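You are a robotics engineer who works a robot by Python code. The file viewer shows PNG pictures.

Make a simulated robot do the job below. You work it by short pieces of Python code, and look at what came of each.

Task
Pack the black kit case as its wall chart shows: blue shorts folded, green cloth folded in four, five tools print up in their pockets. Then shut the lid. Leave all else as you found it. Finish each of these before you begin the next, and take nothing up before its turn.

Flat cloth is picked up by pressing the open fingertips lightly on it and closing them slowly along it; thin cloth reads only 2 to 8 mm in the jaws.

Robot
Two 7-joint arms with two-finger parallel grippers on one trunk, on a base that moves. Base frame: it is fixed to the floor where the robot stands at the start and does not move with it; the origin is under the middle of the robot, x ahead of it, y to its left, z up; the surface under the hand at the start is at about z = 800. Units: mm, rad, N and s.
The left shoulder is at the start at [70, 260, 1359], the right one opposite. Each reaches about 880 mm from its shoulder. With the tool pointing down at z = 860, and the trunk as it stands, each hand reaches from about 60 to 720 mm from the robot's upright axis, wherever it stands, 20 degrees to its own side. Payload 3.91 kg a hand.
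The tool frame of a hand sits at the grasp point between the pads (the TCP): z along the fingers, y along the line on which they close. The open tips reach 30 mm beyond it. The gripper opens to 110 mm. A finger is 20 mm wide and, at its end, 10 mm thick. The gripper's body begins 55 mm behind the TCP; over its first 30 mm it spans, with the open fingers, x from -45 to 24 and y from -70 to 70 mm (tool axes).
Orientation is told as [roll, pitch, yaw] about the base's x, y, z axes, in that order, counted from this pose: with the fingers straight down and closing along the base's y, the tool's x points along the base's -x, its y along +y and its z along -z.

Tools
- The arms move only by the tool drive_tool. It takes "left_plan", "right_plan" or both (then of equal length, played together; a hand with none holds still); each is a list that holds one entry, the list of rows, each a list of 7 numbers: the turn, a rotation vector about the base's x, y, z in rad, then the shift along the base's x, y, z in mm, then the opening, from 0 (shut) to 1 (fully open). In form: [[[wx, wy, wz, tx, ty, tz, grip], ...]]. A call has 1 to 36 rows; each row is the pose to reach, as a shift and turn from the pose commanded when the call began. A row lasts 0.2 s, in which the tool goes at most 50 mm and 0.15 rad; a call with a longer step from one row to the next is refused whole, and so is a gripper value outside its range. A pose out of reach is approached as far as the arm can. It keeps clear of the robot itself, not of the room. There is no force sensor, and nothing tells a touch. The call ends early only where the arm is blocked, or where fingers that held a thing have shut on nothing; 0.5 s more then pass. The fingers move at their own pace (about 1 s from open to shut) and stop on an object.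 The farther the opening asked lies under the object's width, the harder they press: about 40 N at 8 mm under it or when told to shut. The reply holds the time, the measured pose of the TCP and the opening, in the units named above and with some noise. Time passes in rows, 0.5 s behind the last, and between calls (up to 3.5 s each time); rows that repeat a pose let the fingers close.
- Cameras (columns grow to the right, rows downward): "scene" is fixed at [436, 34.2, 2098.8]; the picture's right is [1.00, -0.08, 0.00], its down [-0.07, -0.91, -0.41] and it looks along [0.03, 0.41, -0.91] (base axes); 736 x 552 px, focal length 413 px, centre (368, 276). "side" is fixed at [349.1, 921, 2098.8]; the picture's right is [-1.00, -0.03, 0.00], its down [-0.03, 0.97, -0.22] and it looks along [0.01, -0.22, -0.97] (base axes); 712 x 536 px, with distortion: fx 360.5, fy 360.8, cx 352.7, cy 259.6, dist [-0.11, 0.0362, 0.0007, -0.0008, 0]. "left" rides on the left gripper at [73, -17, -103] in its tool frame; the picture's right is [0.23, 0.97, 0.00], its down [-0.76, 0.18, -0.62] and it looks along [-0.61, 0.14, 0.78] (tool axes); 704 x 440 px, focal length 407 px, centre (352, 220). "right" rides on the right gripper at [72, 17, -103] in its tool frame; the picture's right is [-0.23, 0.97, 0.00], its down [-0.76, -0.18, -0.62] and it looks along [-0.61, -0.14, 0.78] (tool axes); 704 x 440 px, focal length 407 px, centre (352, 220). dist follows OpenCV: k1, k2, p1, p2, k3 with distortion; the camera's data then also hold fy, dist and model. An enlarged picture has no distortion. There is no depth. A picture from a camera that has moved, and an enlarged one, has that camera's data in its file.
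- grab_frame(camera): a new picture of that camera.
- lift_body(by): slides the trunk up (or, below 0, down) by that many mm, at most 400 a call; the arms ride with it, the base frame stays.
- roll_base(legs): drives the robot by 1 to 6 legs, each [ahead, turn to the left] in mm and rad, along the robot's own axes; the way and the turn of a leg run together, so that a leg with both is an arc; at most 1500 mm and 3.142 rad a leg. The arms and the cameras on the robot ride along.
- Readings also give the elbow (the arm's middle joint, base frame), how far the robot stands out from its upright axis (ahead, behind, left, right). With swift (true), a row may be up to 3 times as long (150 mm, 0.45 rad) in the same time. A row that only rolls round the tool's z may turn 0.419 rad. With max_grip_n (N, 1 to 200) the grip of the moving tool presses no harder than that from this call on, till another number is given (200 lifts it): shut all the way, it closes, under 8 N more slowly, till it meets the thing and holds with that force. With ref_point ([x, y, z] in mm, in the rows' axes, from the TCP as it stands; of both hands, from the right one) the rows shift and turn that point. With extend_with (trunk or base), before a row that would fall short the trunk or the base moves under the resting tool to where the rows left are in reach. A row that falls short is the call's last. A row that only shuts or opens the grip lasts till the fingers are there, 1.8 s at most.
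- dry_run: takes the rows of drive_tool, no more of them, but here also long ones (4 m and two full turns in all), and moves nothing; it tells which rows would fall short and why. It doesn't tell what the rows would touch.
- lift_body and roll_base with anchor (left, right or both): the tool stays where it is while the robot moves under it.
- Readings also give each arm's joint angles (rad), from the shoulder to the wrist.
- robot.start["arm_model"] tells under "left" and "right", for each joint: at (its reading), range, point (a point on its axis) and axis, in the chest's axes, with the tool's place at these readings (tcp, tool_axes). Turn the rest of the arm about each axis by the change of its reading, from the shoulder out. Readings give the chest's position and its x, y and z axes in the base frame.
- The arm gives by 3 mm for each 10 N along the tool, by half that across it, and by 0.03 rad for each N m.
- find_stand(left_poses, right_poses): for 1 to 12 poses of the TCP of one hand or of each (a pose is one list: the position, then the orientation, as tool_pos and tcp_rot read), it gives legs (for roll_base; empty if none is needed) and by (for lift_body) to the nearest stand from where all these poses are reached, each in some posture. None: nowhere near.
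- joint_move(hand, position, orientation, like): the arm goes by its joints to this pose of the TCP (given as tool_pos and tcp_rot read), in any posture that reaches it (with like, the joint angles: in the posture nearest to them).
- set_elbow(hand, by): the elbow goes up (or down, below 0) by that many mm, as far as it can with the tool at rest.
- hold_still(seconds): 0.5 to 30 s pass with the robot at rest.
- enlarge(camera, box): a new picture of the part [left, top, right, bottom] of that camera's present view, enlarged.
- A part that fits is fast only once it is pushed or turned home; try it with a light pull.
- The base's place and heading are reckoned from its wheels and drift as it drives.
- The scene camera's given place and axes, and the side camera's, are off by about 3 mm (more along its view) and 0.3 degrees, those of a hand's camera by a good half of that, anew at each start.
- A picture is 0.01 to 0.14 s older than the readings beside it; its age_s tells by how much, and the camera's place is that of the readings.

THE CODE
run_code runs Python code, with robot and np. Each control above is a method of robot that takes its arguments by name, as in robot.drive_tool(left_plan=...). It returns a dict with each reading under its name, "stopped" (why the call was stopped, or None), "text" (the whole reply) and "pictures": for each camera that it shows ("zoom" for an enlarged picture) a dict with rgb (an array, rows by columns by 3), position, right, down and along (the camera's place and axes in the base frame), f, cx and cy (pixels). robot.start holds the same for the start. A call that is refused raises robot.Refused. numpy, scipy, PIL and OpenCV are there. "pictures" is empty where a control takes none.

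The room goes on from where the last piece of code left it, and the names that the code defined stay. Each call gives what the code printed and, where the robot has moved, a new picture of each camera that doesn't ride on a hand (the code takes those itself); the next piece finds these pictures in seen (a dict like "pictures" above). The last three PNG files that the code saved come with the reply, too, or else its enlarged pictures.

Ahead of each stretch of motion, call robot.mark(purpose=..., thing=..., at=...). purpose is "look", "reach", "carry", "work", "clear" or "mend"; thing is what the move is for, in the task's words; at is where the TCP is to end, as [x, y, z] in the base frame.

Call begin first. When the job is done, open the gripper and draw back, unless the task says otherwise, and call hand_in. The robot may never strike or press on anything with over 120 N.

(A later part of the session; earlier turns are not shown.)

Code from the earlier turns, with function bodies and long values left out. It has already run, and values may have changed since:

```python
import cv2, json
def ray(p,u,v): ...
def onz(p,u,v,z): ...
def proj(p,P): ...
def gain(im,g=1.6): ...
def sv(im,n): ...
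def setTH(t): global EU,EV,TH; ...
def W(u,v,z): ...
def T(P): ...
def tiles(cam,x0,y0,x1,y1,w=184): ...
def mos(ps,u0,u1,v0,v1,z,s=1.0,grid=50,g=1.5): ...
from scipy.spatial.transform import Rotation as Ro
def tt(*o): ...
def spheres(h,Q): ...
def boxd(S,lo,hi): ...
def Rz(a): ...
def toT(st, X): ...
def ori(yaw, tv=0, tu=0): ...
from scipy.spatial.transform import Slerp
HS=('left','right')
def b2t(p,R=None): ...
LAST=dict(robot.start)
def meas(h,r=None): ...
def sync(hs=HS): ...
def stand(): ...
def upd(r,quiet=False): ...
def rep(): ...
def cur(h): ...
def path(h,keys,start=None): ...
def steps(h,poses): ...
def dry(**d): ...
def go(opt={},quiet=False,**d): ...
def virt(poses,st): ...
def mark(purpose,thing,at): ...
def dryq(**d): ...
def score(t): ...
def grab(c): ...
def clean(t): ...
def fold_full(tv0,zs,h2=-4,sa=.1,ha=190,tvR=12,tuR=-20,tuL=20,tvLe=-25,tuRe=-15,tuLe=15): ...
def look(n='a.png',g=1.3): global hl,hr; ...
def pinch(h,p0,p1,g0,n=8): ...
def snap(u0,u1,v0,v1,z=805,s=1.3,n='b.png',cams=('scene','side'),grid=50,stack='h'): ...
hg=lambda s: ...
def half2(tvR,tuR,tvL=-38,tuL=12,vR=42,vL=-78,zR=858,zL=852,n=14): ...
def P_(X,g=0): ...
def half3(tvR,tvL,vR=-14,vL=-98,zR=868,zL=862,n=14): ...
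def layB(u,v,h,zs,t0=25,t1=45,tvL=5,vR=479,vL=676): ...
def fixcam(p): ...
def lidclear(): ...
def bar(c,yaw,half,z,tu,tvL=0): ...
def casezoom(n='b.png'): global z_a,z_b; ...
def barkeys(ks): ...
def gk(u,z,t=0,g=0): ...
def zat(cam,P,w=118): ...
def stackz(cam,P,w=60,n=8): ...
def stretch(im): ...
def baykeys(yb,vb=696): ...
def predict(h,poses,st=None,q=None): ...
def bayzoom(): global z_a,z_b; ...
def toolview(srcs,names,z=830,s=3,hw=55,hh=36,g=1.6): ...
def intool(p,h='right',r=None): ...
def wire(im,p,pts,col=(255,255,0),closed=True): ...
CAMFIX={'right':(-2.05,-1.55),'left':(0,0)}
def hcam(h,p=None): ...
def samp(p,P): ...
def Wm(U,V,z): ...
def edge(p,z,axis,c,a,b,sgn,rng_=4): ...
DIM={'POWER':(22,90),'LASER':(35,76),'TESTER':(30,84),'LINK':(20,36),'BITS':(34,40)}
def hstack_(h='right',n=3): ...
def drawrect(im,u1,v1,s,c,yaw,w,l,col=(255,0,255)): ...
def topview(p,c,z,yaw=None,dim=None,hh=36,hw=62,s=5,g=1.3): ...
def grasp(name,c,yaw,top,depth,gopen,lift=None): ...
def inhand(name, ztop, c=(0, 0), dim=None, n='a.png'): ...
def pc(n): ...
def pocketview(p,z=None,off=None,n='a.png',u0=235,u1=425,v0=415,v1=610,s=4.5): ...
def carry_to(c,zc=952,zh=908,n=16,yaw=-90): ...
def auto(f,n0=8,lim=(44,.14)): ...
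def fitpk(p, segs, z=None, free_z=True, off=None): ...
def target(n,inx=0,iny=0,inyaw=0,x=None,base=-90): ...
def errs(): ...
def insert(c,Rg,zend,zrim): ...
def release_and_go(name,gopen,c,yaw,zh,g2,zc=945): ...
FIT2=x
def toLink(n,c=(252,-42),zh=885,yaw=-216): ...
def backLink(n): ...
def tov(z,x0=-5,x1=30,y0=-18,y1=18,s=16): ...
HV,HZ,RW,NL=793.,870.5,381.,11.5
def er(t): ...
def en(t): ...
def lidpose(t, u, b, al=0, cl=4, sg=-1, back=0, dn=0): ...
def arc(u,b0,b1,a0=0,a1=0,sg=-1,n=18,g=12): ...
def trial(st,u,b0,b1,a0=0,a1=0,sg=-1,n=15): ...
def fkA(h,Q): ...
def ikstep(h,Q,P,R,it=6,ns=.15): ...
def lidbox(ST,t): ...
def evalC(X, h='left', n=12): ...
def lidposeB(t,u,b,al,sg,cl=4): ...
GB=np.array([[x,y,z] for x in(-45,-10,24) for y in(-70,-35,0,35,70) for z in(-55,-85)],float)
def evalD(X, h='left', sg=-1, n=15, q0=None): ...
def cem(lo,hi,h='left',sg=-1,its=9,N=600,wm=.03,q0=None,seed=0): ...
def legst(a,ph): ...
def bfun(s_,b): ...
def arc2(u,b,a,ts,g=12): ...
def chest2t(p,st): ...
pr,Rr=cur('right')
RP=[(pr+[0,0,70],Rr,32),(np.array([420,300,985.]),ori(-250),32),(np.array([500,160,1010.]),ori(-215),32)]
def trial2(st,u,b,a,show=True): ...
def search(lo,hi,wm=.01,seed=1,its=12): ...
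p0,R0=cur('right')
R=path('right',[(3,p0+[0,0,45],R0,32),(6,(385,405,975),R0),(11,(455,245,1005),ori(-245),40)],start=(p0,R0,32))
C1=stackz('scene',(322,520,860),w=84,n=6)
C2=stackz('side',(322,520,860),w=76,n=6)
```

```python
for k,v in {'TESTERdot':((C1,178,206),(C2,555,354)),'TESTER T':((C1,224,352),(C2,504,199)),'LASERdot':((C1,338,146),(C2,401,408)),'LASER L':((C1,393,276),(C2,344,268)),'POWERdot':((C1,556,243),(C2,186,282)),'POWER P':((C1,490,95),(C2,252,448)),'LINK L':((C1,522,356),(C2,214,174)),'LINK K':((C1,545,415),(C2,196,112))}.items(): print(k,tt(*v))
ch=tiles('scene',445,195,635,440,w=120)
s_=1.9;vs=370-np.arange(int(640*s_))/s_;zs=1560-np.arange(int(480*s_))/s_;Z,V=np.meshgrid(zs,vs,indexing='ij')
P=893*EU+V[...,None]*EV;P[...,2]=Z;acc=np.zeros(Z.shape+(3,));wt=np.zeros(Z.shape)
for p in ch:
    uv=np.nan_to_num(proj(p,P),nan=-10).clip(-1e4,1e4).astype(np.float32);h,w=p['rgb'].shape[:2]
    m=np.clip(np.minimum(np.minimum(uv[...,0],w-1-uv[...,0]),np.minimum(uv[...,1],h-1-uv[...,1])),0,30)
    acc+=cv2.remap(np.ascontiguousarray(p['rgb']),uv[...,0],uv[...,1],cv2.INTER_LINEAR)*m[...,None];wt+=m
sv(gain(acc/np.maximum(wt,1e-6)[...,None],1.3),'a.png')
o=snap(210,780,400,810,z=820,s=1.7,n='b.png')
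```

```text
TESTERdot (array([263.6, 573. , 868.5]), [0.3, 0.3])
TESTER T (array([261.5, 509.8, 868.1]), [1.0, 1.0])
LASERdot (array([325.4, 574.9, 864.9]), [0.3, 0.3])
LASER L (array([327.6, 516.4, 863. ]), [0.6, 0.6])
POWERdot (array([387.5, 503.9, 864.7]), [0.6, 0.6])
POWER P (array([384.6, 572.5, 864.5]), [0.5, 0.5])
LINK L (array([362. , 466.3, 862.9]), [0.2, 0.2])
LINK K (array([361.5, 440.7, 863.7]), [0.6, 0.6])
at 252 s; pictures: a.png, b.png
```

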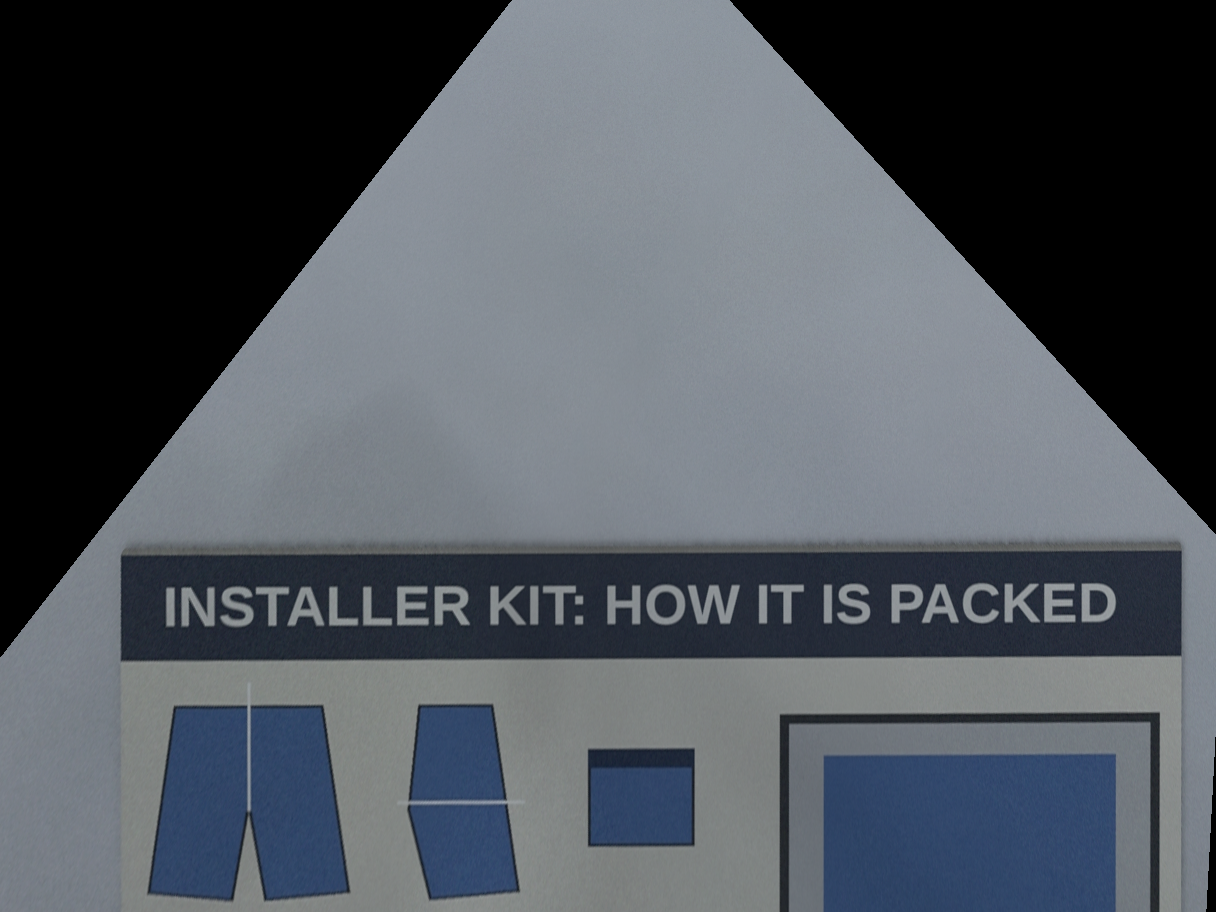

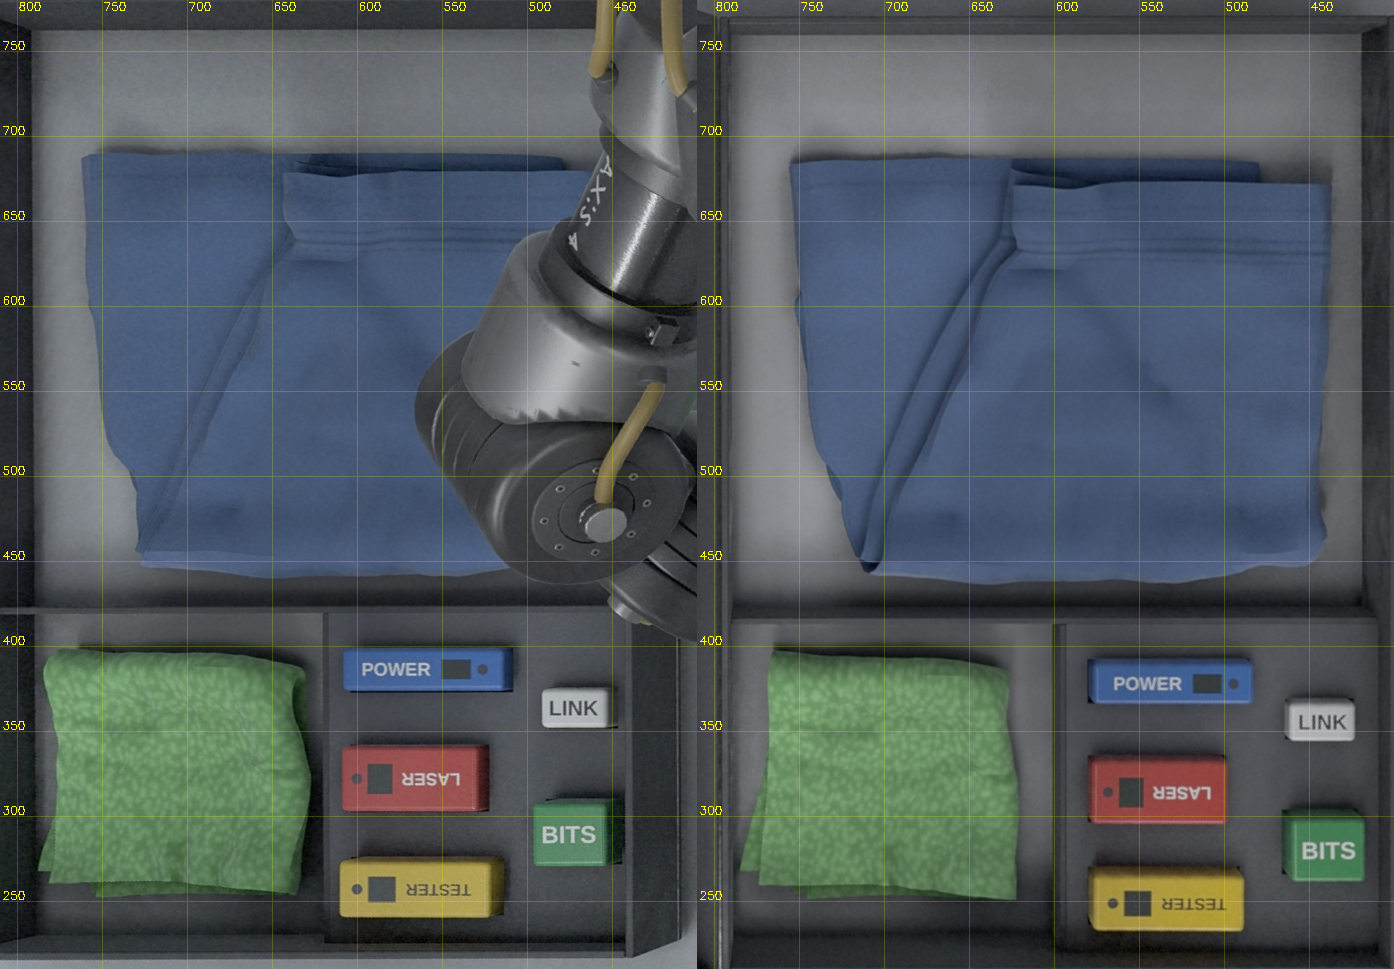

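```python
s_=1.9;vs=330-np.arange(int(600*s_))/s_;zs=1290-np.arange(int(400*s_))/s_;Z,V=np.meshgrid(zs,vs,indexing='ij')
P=893*EU+V[...,None]*EV;P[...,2]=Z;acc=np.zeros(Z.shape+(3,));wt=np.zeros(Z.shape)
for p in ch:
    uv=np.nan_to_num(proj(p,P),nan=-10).clip(-1e4,1e4).astype(np.float32);h,w=p['rgb'].shape[:2]
    m=np.clip(np.minimum(np.minimum(uv[...,0],w-1-uv[...,0]),np.minimum(uv[...,1],h-1-uv[...,1])),0,30)
    acc+=cv2.remap(np.ascontiguousarray(p['rgb']),uv[...,0],uv[...,1],cv2.INTER_LINEAR)*m[...,None];wt+=m
sv(gain(acc/np.maximum(wt,1e-6)[...,None],1.3),'a.png')
# clearance of both arms while the base backs up
s=stand()
for f in np.linspace(0,1,6):
    st=legst(np.array([-310*f]),np.array([-37.5*f]))[0];st[2]=np.radians(st[2]);o=[]
    for h in HS:
        _,_,S,r=spheres(h,np.array(LAST[h+'_joint angles']));ST=toT(st,S)
        o.append((round((lidbox(ST,105)-r).min()),round((893-ST[:,0]-r).min()),ST[3].round().tolist(),ST[-1].round().tolist()))
    print(st.round(2),o)
```

```text
[  55.98  240.47    0.73 1414.9 ] [(127, 655, [-18.0, 851.0, 1484.0], [136.0, 695.0, 1121.0]), (522, 178, [653.0, 146.0, 1354.0], [453.0, 246.0, 991.0])]
[   7.21  202.26    0.6  1414.9 ] [(171, 650, [14.0, 817.0, 1484.0], [146.0, 642.0, 1121.0]), (613, 245, [586.0, 31.0, 1354.0], [401.0, 156.0, 991.0])]
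[ -46.13  170.74    0.47 1414.9 ] [(222, 653, [41.0, 780.0, 1484.0], [149.0, 589.0, 1121.0]), (698, 325, [506.0, -75.0, 1354.0], [339.0, 73.0, 991.0])]
[-103.13  146.45    0.34 1414.9 ] [(269, 664, [63.0, 739.0, 1484.0], [145.0, 536.0, 1121.0]), (774, 419, [412.0, -169.0, 1354.0], [266.0, -1.0, 991.0])]
[-162.81  129.82    0.21 1414.9 ] [(284, 683, [79.0, 695.0, 1484.0], [134.0, 483.0, 1121.0]), (837, 524, [307.0, -250.0, 1354.0], [184.0, -64.0, 991.0])]
[-224.15  121.11    0.08 1414.9 ] [(307, 706, [89.0, 650.0, 1484.0], [116.0, 433.0, 1121.0]), (895, 639, [192.0, -317.0, 1354.0], [94.0, -116.0, 991.0])]
at 252 s; pictures: a.png
```

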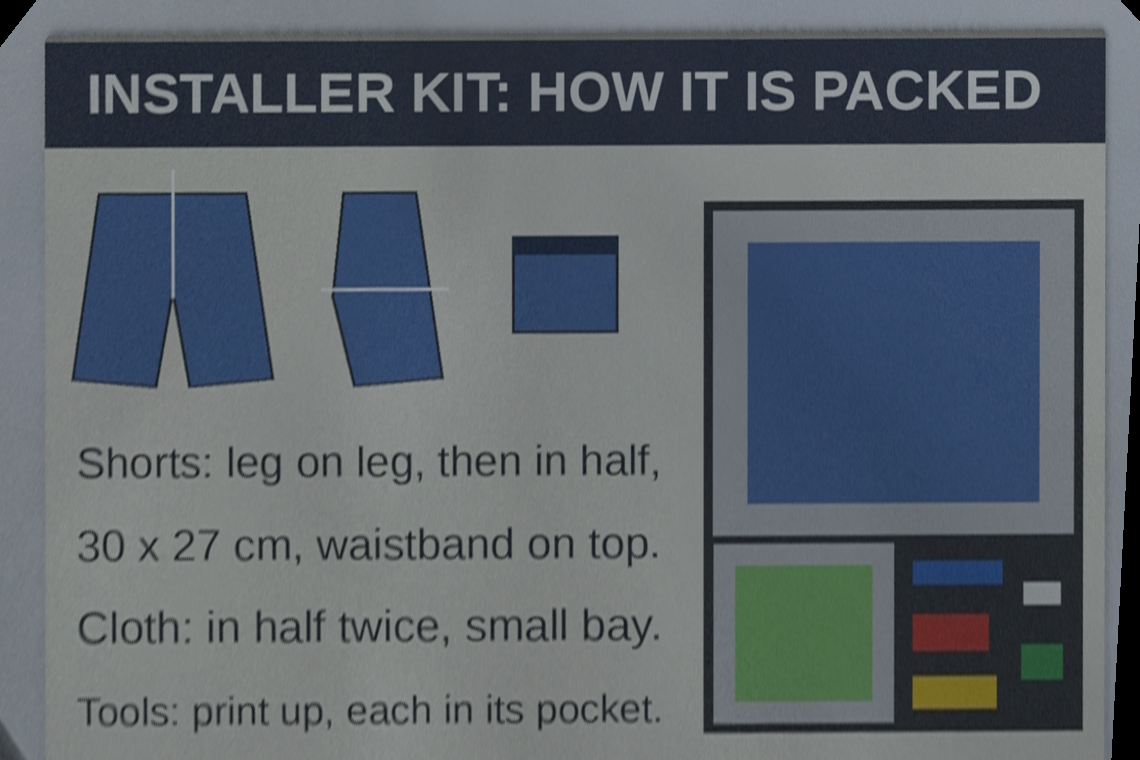

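```python
ims=[]
for c in('scene','side'):
    p=grab(c);im=mos(p,-1000,300,-500,900,0,.5,200,1.6)
    for st in (stand(),np.array([-224,121])):
        cv2.circle(im,(int((900-st[1])*.5),int((300-st[0])*.5)),150,(255,0,255),1)
    ims.append(im)
sv(np.hstack(ims),'a.png')
```

```text
at 252 s; pictures: a.png
```

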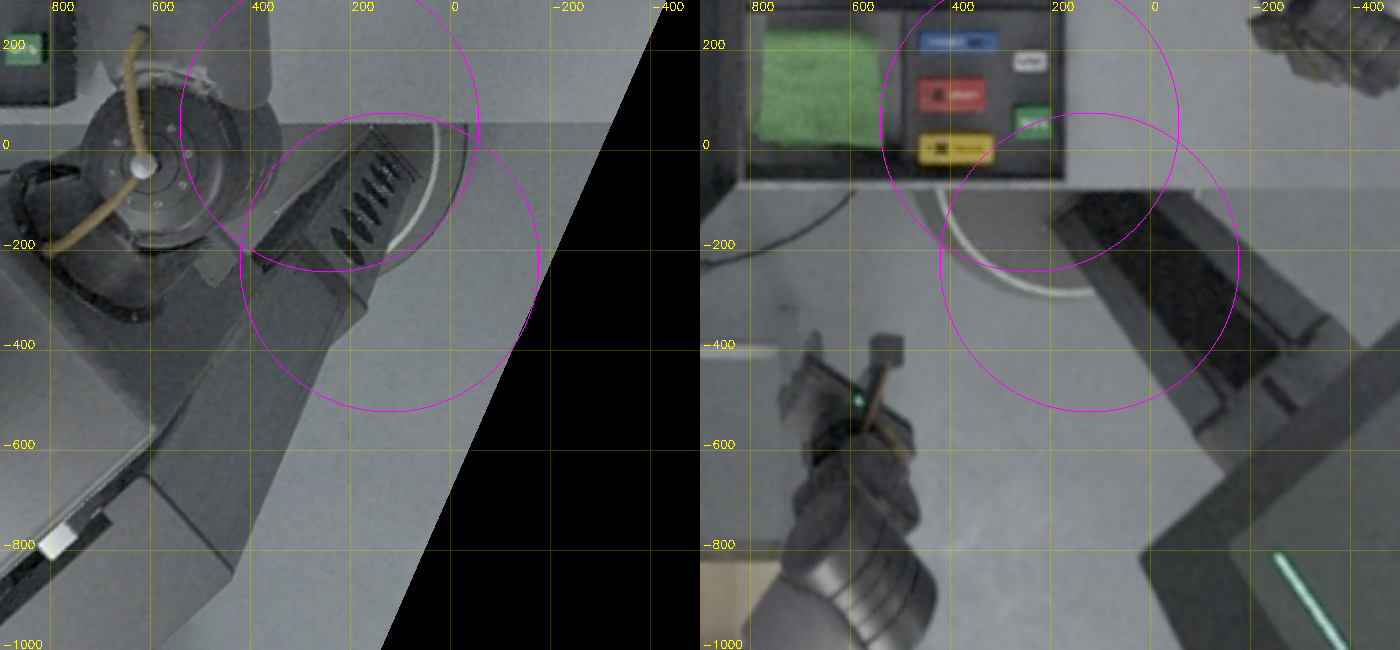

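```python
mark('reach','lid',(116,433,1136))
r=robot.roll_base(legs=[[-310,float(np.radians(-37.5))]]);upd(r,True);sync();rep();print(r['stopped'])
look()
```

```text
left at [ 122.   435.3 1135.7] err [0. 0. 0.] rot err 0.000 open 50.6 q [ 1.86  0.77 -2.06  2.44 -1.23 -0.08 -1.3 ]
right at [  98.7 -114.4 1005.8] err [0. 0. 0.] rot err 0.000 open 38.6 q [ 1.43  0.65 -2.14  2.4  -1.18 -0.55  1.96]
stand [-219.2  123.2] 4.4 1414.9 t 254.7
None
at 255 s; pictures: scene, side, a.png
```

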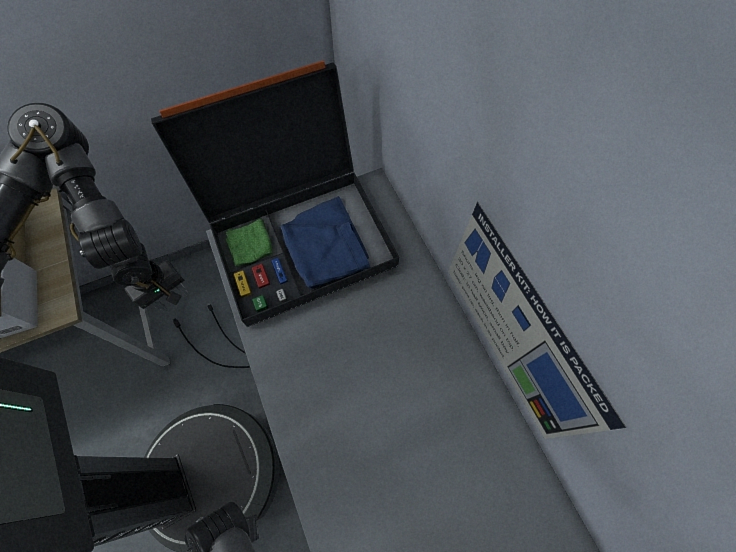

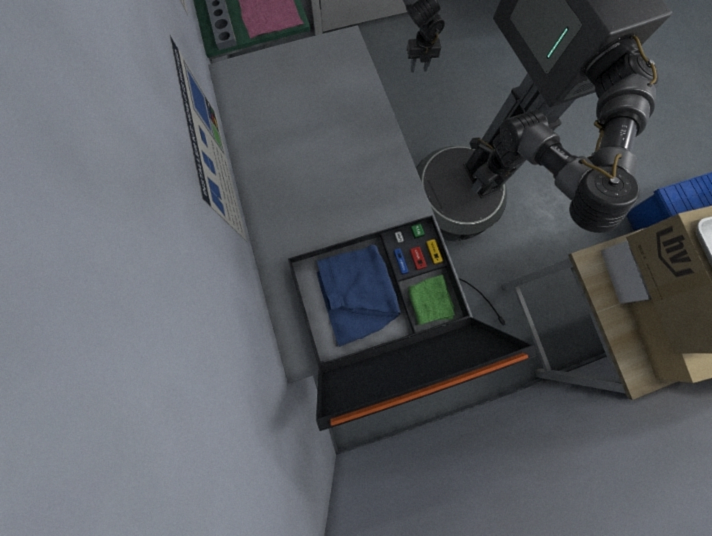

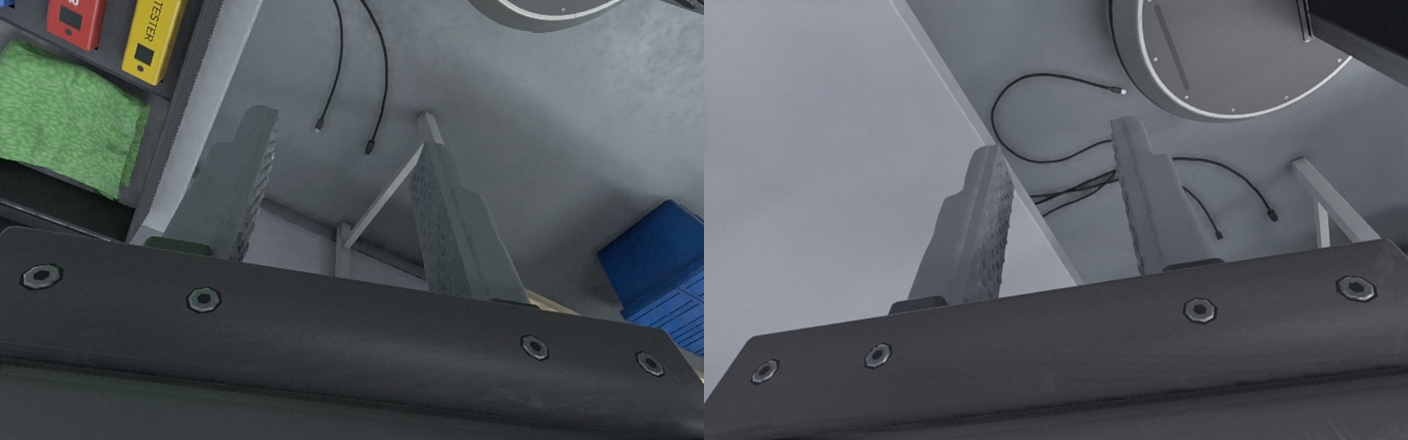

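```python
print(CAMFIX)
hl2=hstack_('left',4);hr2=hstack_('right',2)
for px in((416,90),(290,110),(380,158),(570,215)): print('cable',T(onz(hr2,*px,0)).round())
im=mos(hl2,200,420,480,800,859,3,20,1.5)
for k in('TESTER','LASER','POWER'): drawrect(im,420,800,3,pc(k)+FIT2[:2],0,*DIM[k])
sv(im,'a.png')
s=stand();S4=[s[0],s[1],np.degrees(s[2]),s[3]]
b,bq=cem(S4+[330,0,0,0,-4,0],S4+[600,55,58,55,4,8],wm=0,its=8);print(b);print(bq[::2].round(2))
```

```text
{'right': (-2.05, -1.55), 'left': (0, 0)}
cable [ 90. 274.   0.]
cable [436. 173.   0.]
cable [265. 429.   0.]
cable [-238.  919.    0.]
(array([-219.,  123.,    4., 1415.,  401.,   52.,   58.,   47.,   -1.,    8.]), np.float64(38.0), 'E', np.float64(0.0), 'mar', np.float64(0.27), 'body', np.float64(145.0), 'env', np.float64(49.0), 'gb', np.float64(16.0))
[[ 1.69  1.02 -2.06  0.41 -0.45  0.91 -1.46]
 [ 1.8   1.32 -1.83  1.34 -0.57  0.09 -1.54]
 [ 1.76  1.31 -1.83  1.77 -0.54 -0.42 -1.52]
 [ 1.67  1.13 -1.87  1.99 -0.56 -0.9  -1.48]
 [ 1.43  0.84 -1.74  1.99 -0.9  -1.32 -1.28]
 [ 1.12  0.56 -1.58  1.76 -1.08 -1.66 -1.34]
 [ 1.05  0.27 -1.84  1.34 -0.95 -1.73 -1.36]
 [ 0.85 -0.13 -2.22  0.49 -0.61 -1.44 -1.57]]
at 255 s; pictures: a.png
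```

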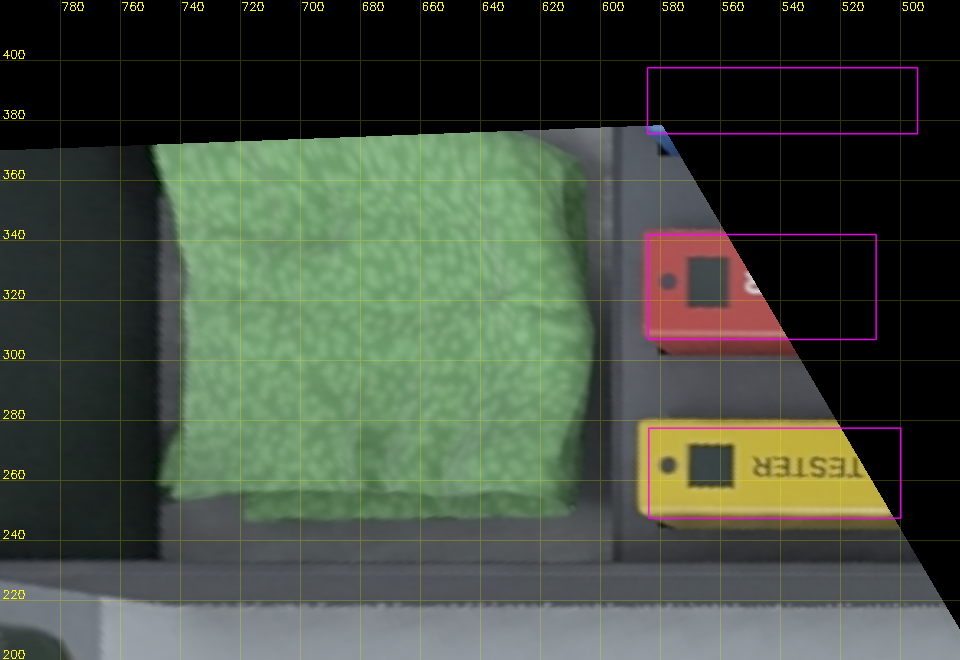

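```python
def reachL(u,b0,a0,n,back=55,g=40):
    p0,R0=cur('left');p1,R1=lidpose(105,u,b0,a0,back=back);p2,_=lidpose(105,u,b0,a0,back=back+70,dn=-35)
    Rm=Slerp([0,1],Ro.from_matrix([R0,R1]))
    return path('left',[(int(n*.4),(175,655,1275),Rm(.5).as_matrix()),(int(n*.78),p2,Rm(.95).as_matrix(),g),(n,p1,R1,g)])
for u,b,a in((401,(52,58,47),(-1,8)),(392,(54,58,49),(-1,8)),(385,(55,58,49),(-1,8)),(392,(50,56,48),(0,8)),(380,(52,56,48),(0,8))):
    RL=reachL(u,b[0],a[0],19)
    t=clean(dryq(left=RL[1::2]+arc2(u,b,a,np.r_[np.linspace(105,0,22),-2])))
    E,mar,body,env,gb,Qs=evalD(np.array([[*S4,u,*b,*a]],float));print(u,b,a,t[:200],np.round([E,mar,body,env,gb],2).ravel(),Qs[[0,-1],0,3].round(2),steps('left',RL))
```

```text
401 (52, 58, 47) (-1, 8) every row is in reach [  0.     0.28 146.19  49.58  16.17] [0.41 0.5 ] (np.float64(47.9), np.float64(0.116))
392 (54, 58, 49) (-1, 8) every row is in reach [  0.     0.25 152.37  49.49  15.72] [0.56 0.6 ] (np.float64(46.7), np.float64(0.118))
385 (55, 58, 49) (-1, 8) every row is in reach [  0.01   0.22 153.65  49.11  15.72] [0.65 0.63] (np.float64(46.1), np.float64(0.118))
392 (50, 56, 48) (0, 8) every row is in reach [  0.06   0.16 149.86  50.42  15.94] [0.39 0.57] (np.float64(48.3), np.float64(0.115))
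380 (52, 56, 48) (0, 8) every row is in reach [136.55   0.   134.95  50.4   15.94] [0.55 0.43] (np.float64(47.1), np.float64(0.117))
at 255 s; pictures: scene, side
```

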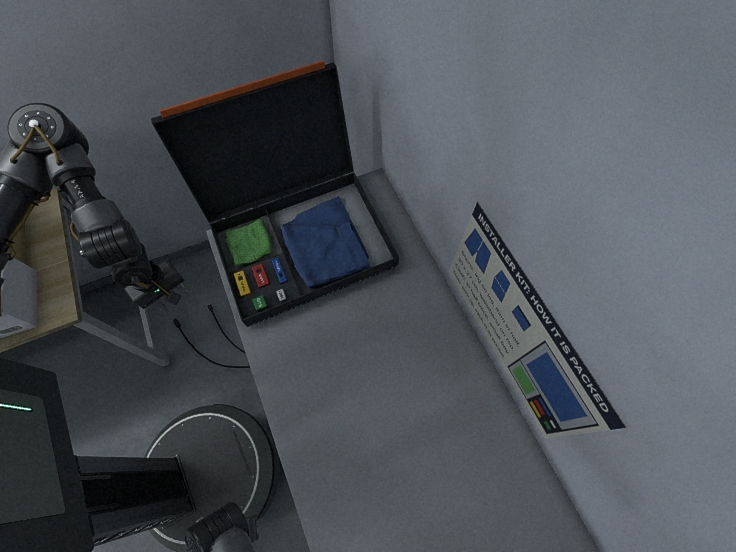

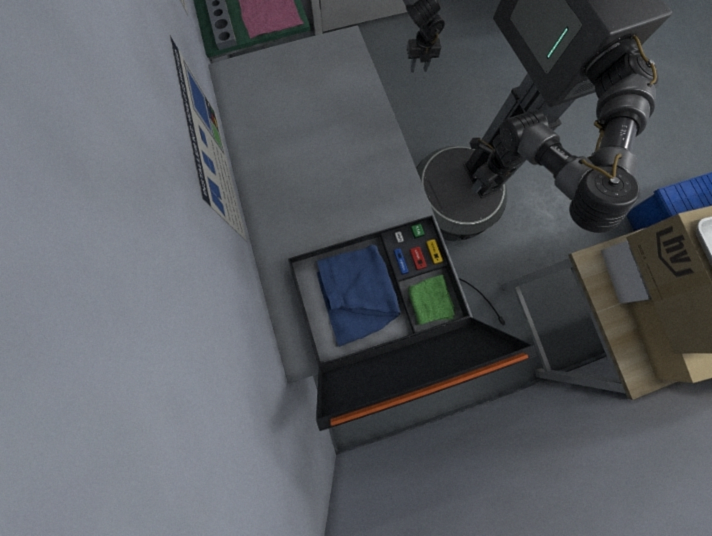

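```python
LU,LB,LA=395,(53,57,48),(0,8)
RL=reachL(LU,LB[0],LA[0],21)
print(steps('left',RL),clean(dryq(left=RL[::2]+arc2(LU,LB,LA,np.r_[np.linspace(105,0,22),-2]))))
FG=np.array([[x,y,30] for x in(-10,10) for y in(-35,-20,20,35)],float)
def lipbox(ST,t):
    d=ST-np.array([0,HV,HZ]);return np.minimum(lidbox(ST,t),boxd(np.stack([ST[...,0],d@er(t),d@en(t)],-1),[256,381,7],[731,402,16]))
cl=[round(min(lipbox(p+GB@R_.T,105).min(),lipbox(p+FG@R_.T,105).min())) for p,R_,g in RL];print(cl)
assert min(cl)>15
mark('reach','lid',RL[-1][0])
go(left=RL)
hl3=hstack_('left',4)
def drawlid(p,t,off=np.zeros(3),g=1.4,sc=2):
    im=cv2.resize(gain(p['rgb'],g),None,fx=sc,fy=sc,interpolation=cv2.INTER_CUBIC)
    for r_,n_,u0,u1,col in((381,0,224,764,(0,255,255)),(381,30,224,764,(0,255,255)),(401.5,7.5,256,731,(255,0,255)),(401.5,15.5,256,731,(255,0,255)),(381,7.5,256,731,(0,255,0)),(381,15.5,256,731,(0,255,0))):
        Pp=np.array([np.array([u,HV,HZ])+er(t)*r_+en(t)*n_+off for u in np.arange(u0,u1+1,12.5)]);uv=proj(p,np.array([W(*x) for x in Pp]))
        for x in uv:
            if np.isfinite(x).all() and abs(x).max()<3000: cv2.circle(im,(int((x[0]+.5)*sc*16-8),int((x[1]+.5)*sc*16-8)),24,col,-1,cv2.LINE_AA,4)
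    return im
sv(drawlid(hl3,105),'a.png')
```

```text
(np.float64(41.2), np.float64(0.103)) every row is in reach
[344, 318, 292, 267, 241, 216, 191, 169, 146, 124, 109, 85, 62, 52, 55, 59, 58, 53, 44, 33, 22]
left at [ 326.4  919.3 1296.6] err [-0.7  0.2  0.1] rot err 0.005 open 39.9 q [ 1.83  1.18 -1.89  0.58 -0.8   0.77 -1.75]
right at [  97.9 -114.5 1006. ] err [-0.8 -0.1  0.2] rot err 0.000 open 38.6 q [ 1.43  0.65 -2.14  2.4  -1.18 -0.55  1.96]
stand [-219.2  123.2] 4.4 1414.0 t 259.5
at 259 s; pictures: scene, side, a.png
```

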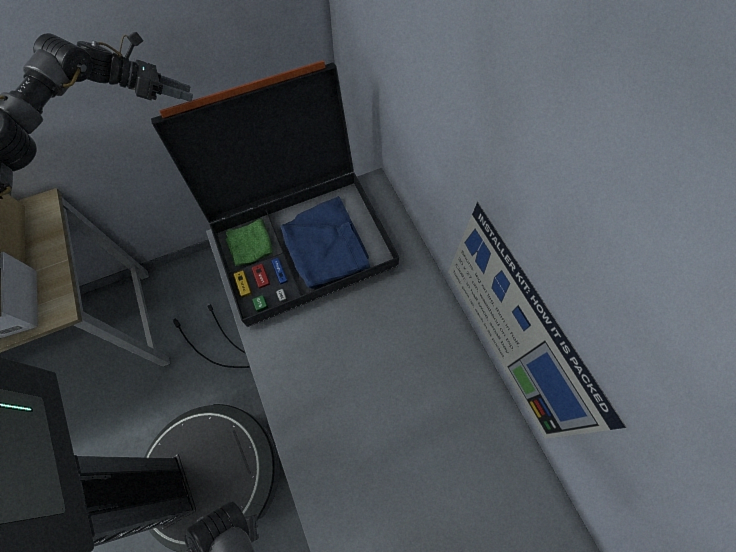

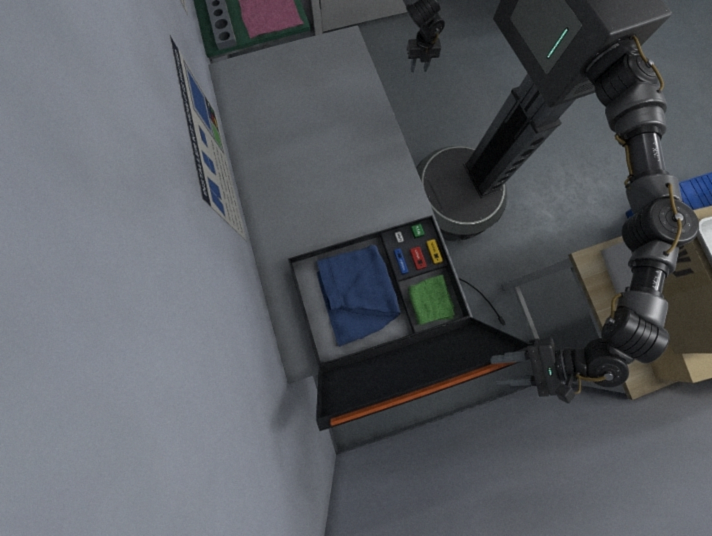

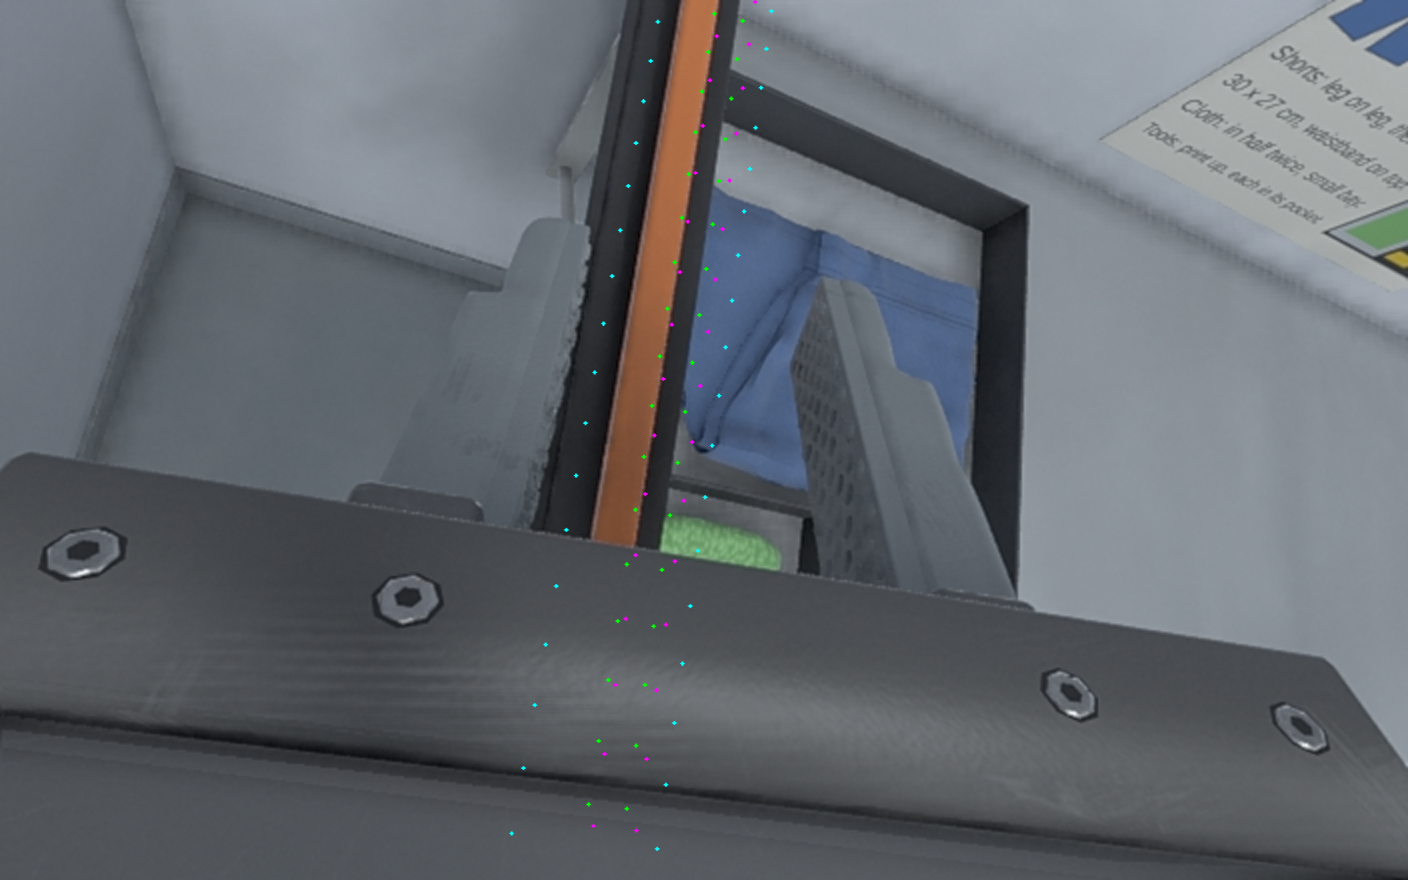

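```python
pL,RLm=b2t(*meas('left'))
A=stackz('scene',pL+15*RLm[:,2],w=56,n=8);B=stackz('side',pL+15*RLm[:,2],w=56,n=8)
def drawhand(q,p,R_,g,off=np.zeros(3)):
    im=gain(q['rgb'],1.7).copy()
    for sy in(-1,1):
        for x in(-10,10):
            for y in(g/2,g/2+10):
                uv=proj(q,W(*(p+off+R_@np.array([x,sy*y,30.]))));cv2.circle(im,(int(uv[0]*16),int(uv[1]*16)),32,(255,0,255) if y==g/2 else (0,255,255),-1,cv2.LINE_AA,4)
    return im
sv(np.hstack([drawhand(A,pL,RLm,40)[:530],drawhand(B,pL,RLm,40)[:530]]),'a.png')
print('corner',T(onz(hl3,1029/2-.25,206/2-.25,870)),'cam',T(hl3['position']))
print('front wall outer',T(onz(hl3,1018/2,590/2,870)),'far wall outer',T(onz(hl3,733/2,70/2,870)))
```

```text
corner [763.06771889 422.49363369 870.        ] cam [ 287.53625556  966.62413886 1408.2       ]
front wall outer [383.19130571 419.596113   870.        ] far wall outer [764.08581862 755.44695948 870.        ]
at 259 s; pictures: a.png
```

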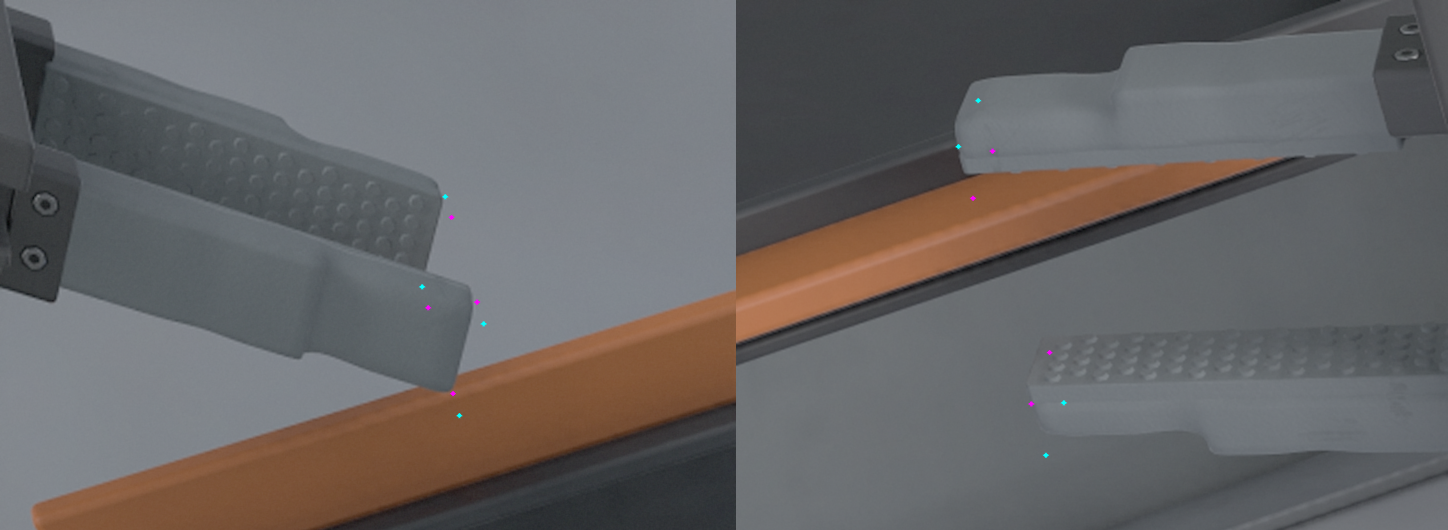

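```python
D=[]
for nm,o,loc in(('outer pad top',((A,441,197),(B,292,386)),(10,-20,30)),('inner pad top',((A,470,285),(B,227,174)),(10,20,30)),('inner back low',((A,454,393),(B,237,81)),(-10,29,30))):
    X_,e=tt(*o);told=pL+RLm@np.array(loc,float);D.append(told-X_);print(nm,X_,e,told.round(1),(told-X_).round(1))
print(np.mean(D,0))
# lip as the hand camera sees it, on the planes r = const
def inlid(p,px,r_):
    o,d=ray(p,*px);o=T(o);d=T(d);k=(r_-(o-np.array([0,HV,HZ]))@er(105))/(d@er(105));X_=o+k*d;return round(X_[0],1),round((X_-np.array([0,HV,HZ]))@en(105),2)
for r_ in(398,402,406):
    print(r_,[inlid(hl3,((x)/2-.25,y/2-.25),r_) for x,y in((683,0),(718,0),(591,538),(636,545))],[inlid(hl3,((x)/2-.25,y/2-.25),r_-21) for x,y in((626,0),(741,0),(533,528),(659,549))])
```

```text
outer pad top [ 357.5  931.4 1289.7] [1.0, 1.0] [ 356.4  935.9 1281.8] [-1.1  4.5 -7.9]
inner pad top [ 357.8  891.8 1299.8] [1.1, 1.1] [ 356.3  897.3 1292. ] [-1.5  5.5 -7.8]
inner back low [ 346.2  878.9 1287.9] [0.6, 0.6] [ 344.2  884.5 1278.8] [-2.   5.6 -9.1]
[-1.50908864  5.1982252  -8.25865431]
398 [(np.float64(441.9), np.float64(24.68)), (np.float64(444.5), np.float64(16.2)), (np.float64(308.4), np.float64(24.61)), (np.float64(308.4), np.float64(15.37))] [(np.float64(456.8), np.float64(39.37)), (np.float64(466.3), np.float64(8.27)), (np.float64(311.2), np.float64(37.32)), (np.float64(310.9), np.float64(8.31))]
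402 [(np.float64(438.2), np.float64(24.77)), (np.float64(440.7), np.float64(16.5)), (np.float64(307.9), np.float64(24.7)), (np.float64(307.9), np.float64(15.68))] [(np.float64(453.2), np.float64(39.14)), (np.float64(462.4), np.float64(8.7)), (np.float64(310.7), np.float64(37.14)), (np.float64(310.4), np.float64(8.74))]
406 [(np.float64(434.5), np.float64(24.86)), (np.float64(436.9), np.float64(16.79)), (np.float64(307.4), np.float64(24.79)), (np.float64(307.4), np.float64(16.0))] [(np.float64(449.5), np.float64(38.91)), (np.float64(458.6), np.float64(9.13)), (np.float64(310.2), np.float64(36.95)), (np.float64(309.9), np.float64(9.17))]
at 259 s; pictures: none, as the robot has not moved
```

```python
HV,HZ,RW,NL=800.8,870.5,382.5,11.7
for LU,LB in((395,(53,57,48)),(390,(54,57,48)),(388,(55,57,48))):
    t=clean(dryq(left=arc2(LU,LB,LA,np.r_[np.linspace(105,0,28),-2])))
    E,mar,body,env,gb,Qs=evalD(np.array([[*S4,LU,*LB,*LA]],float));print(LU,LB,t[:200],np.round([E,mar,body,env,gb],2).ravel(),Qs[[0,-1],0,3].round(2))
LU,LB=390,(54,57,48)
assert 'every row' in dryq(left=arc2(LU,LB,LA,np.r_[np.linspace(105,0,28),-2]))
pg,Rg=lidpose(105,LU,LB[0],0);pm,_=lidpose(105,LU,LB[0],0,back=28)
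mark('reach','lid',pg)
go(left=path('left',[(3,pm,Rg,34),(7,pg,Rg,22)])+[(pg,Rg,12)])
hl4=hstack_('left',3);A=stackz('scene',pg+25*Rg[:,2],w=48,n=6);B=stackz('side',pg+25*Rg[:,2],w=48,n=6)
sv(np.hstack([gain(A['rgb'],1.7)[:530],gain(B['rgb'],1.7)[:530]]),'a.png');sv(drawlid(hl4,105),'b.png')
```

```text
395 (53, 57, 48) every row is in reach [  0.     0.2  151.49  50.62  16.14] [0.37 0.56]
390 (54, 57, 48) every row is in reach [  0.     0.2  152.98  50.62  16.14] [0.42 0.59]
388 (55, 57, 48) every row is in reach [  0.01   0.2  153.53  50.62  16.14] [0.45 0.61]
left at [ 365.2  919.2 1265.3] err [-0.5  0.4 -0.3] rot err 0.004 open 12.0 q [ 1.66  1.02 -1.94  0.33 -0.58  0.93 -1.6 ]
right at [  98.2 -114.3 1005.9] err [-0.5  0.2  0.1] rot err 0.000 open 38.6 q [ 1.43  0.65 -2.14  2.4  -1.18 -0.55  1.96]
stand [-219.2  123.2] 4.4 1414.0 t 261.7
at 262 s; pictures: scene, side, a.png, b.png
```

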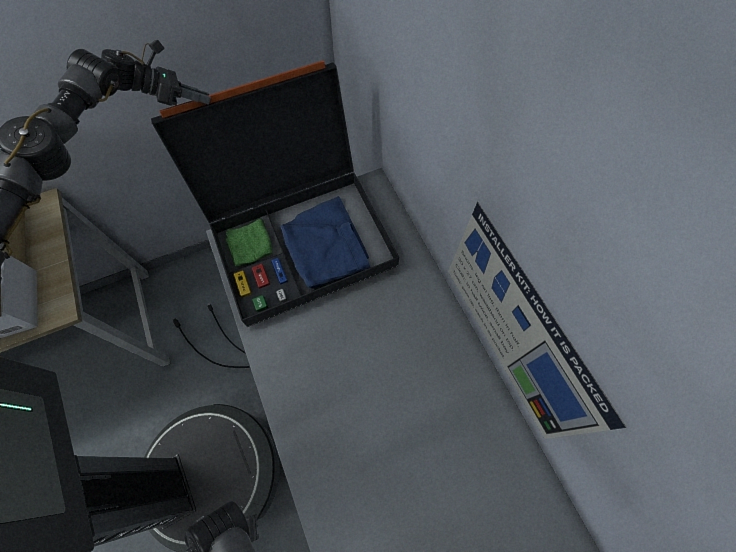

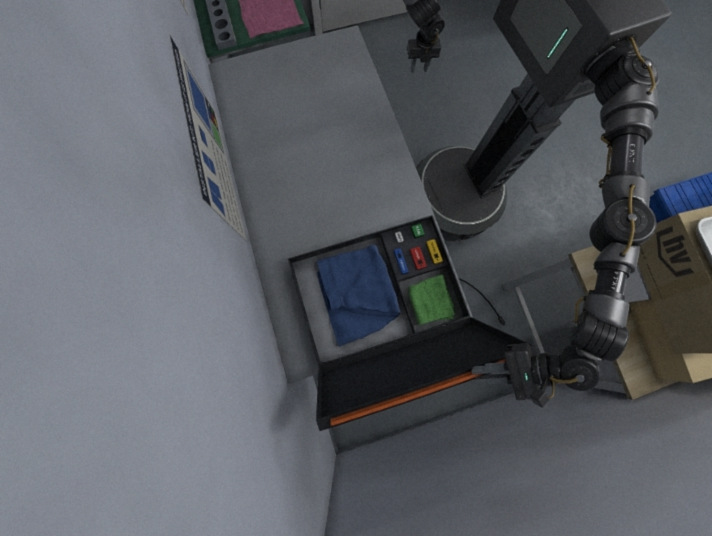

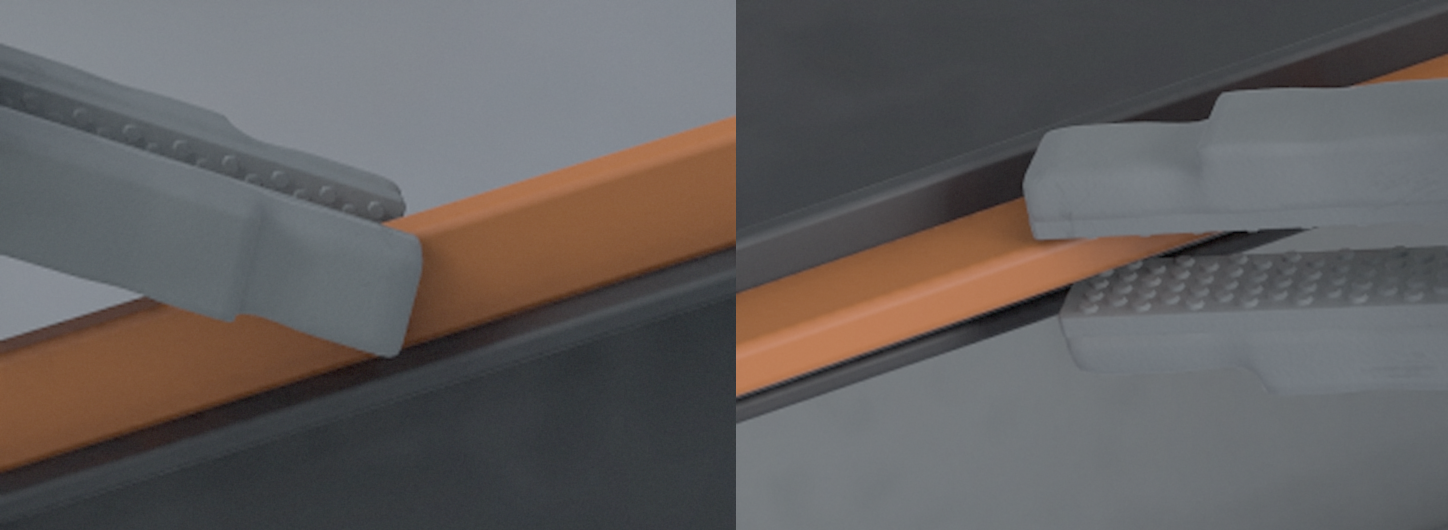

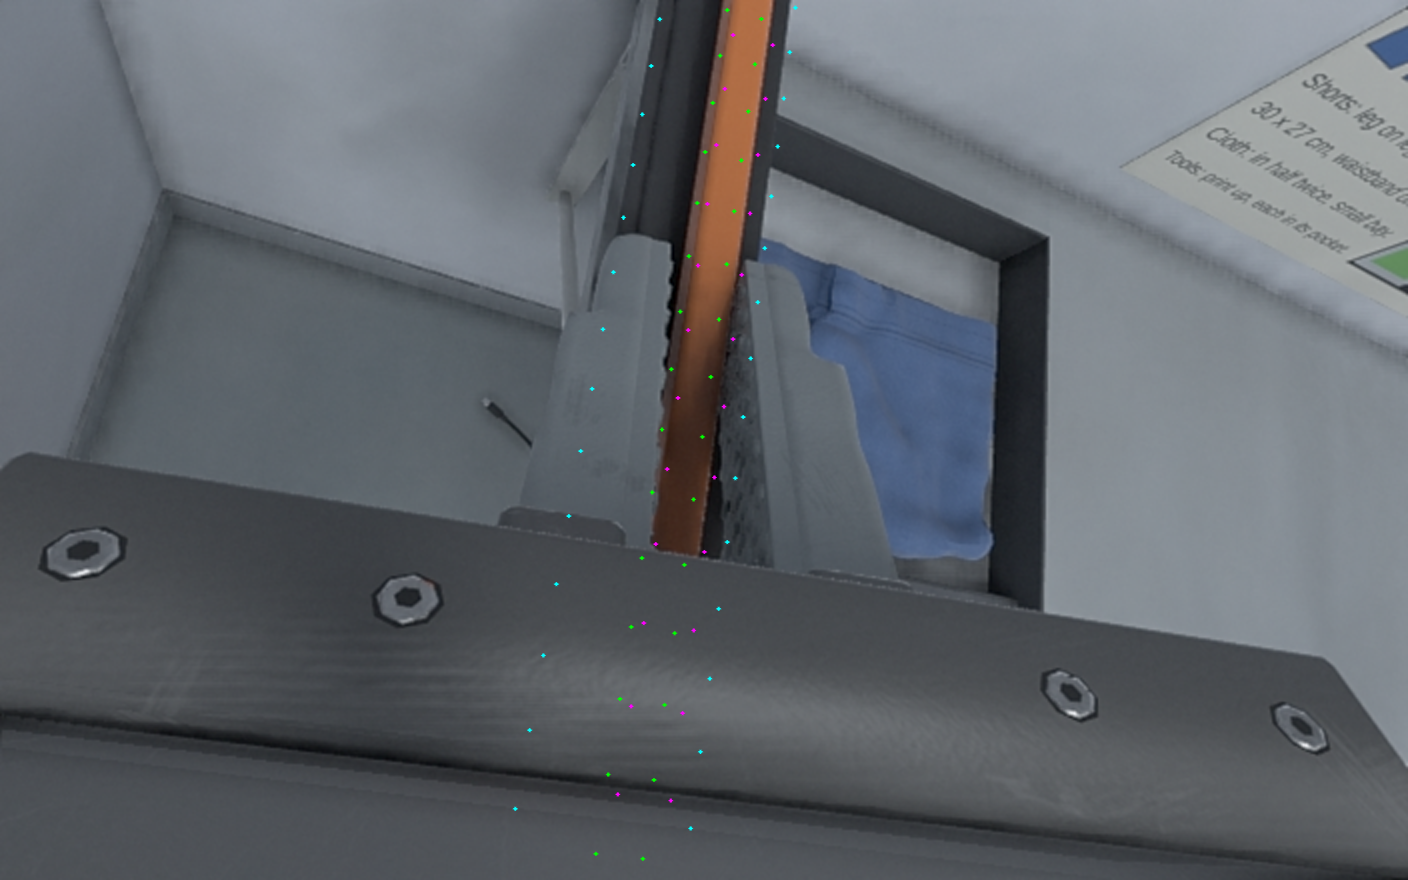

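```python
def ease(t0,t1,n):
    w=np.minimum(np.minimum(np.arange(1,n+1),np.arange(n,0,-1)),3).astype(float);return t0+(t1-t0)*np.cumsum(w)/w.sum()
def lidcheck(t):
    global hl4
    p,R_=b2t(*meas('left'));pc_,Rc=cur('left');e=p-pc_;print('err radial %.1f normal %.1f u %.1f'%(e@er(t),e@en(t),e[0]),'rot',Ro.from_matrix(R_@Rc.T).as_rotvec().round(3),'elbow',b2t(LAST['left_elbow']).round())
    hl4=hstack_('left',3);A=stackz('scene',p+25*R_[:,2],w=48,n=5);B=stackz('side',p+25*R_[:,2],w=48,n=5)
    sv(np.hstack([gain(A['rgb'],1.7)[:530],gain(B['rgb'],1.7)[:530]]),'a.png');sv(drawlid(hl4,t),'b.png')
ts=ease(105,70,12);RA=arc2(LU,LB,LA,ts);print(steps('left',RA))
print(clean(dryq(left=RA+arc2(LU,LB,LA,np.linspace(66,-2,18)))))
mark('work','lid',lidpose(0,LU,LB[2],LA[1])[0])
go(left=RA);lidcheck(70)
```

```text
(np.float64(25.1), np.float64(0.057))
every row is in reach
left at [ 363.9  671.  1261.7] err [-0.8 -0.6 -0.1] rot err 0.004 open 12.0 q [ 1.53  1.31 -1.55  1.89 -0.64 -0.59 -1.54]
right at [  98.2 -114.3 1005.9] err [-0.5  0.2  0.1] rot err 0.000 open 38.6 q [ 1.43  0.65 -2.14  2.4  -1.18 -0.55  1.96]
stand [-219.2  123.2] 4.4 1414.0 t 264.8
err radial 0.1 normal -0.6 u -0.8 rot [ 0.002 -0.002  0.003] elbow [ -68.  754. 1410.]
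at 265 s; pictures: scene, side, a.png, b.png
```

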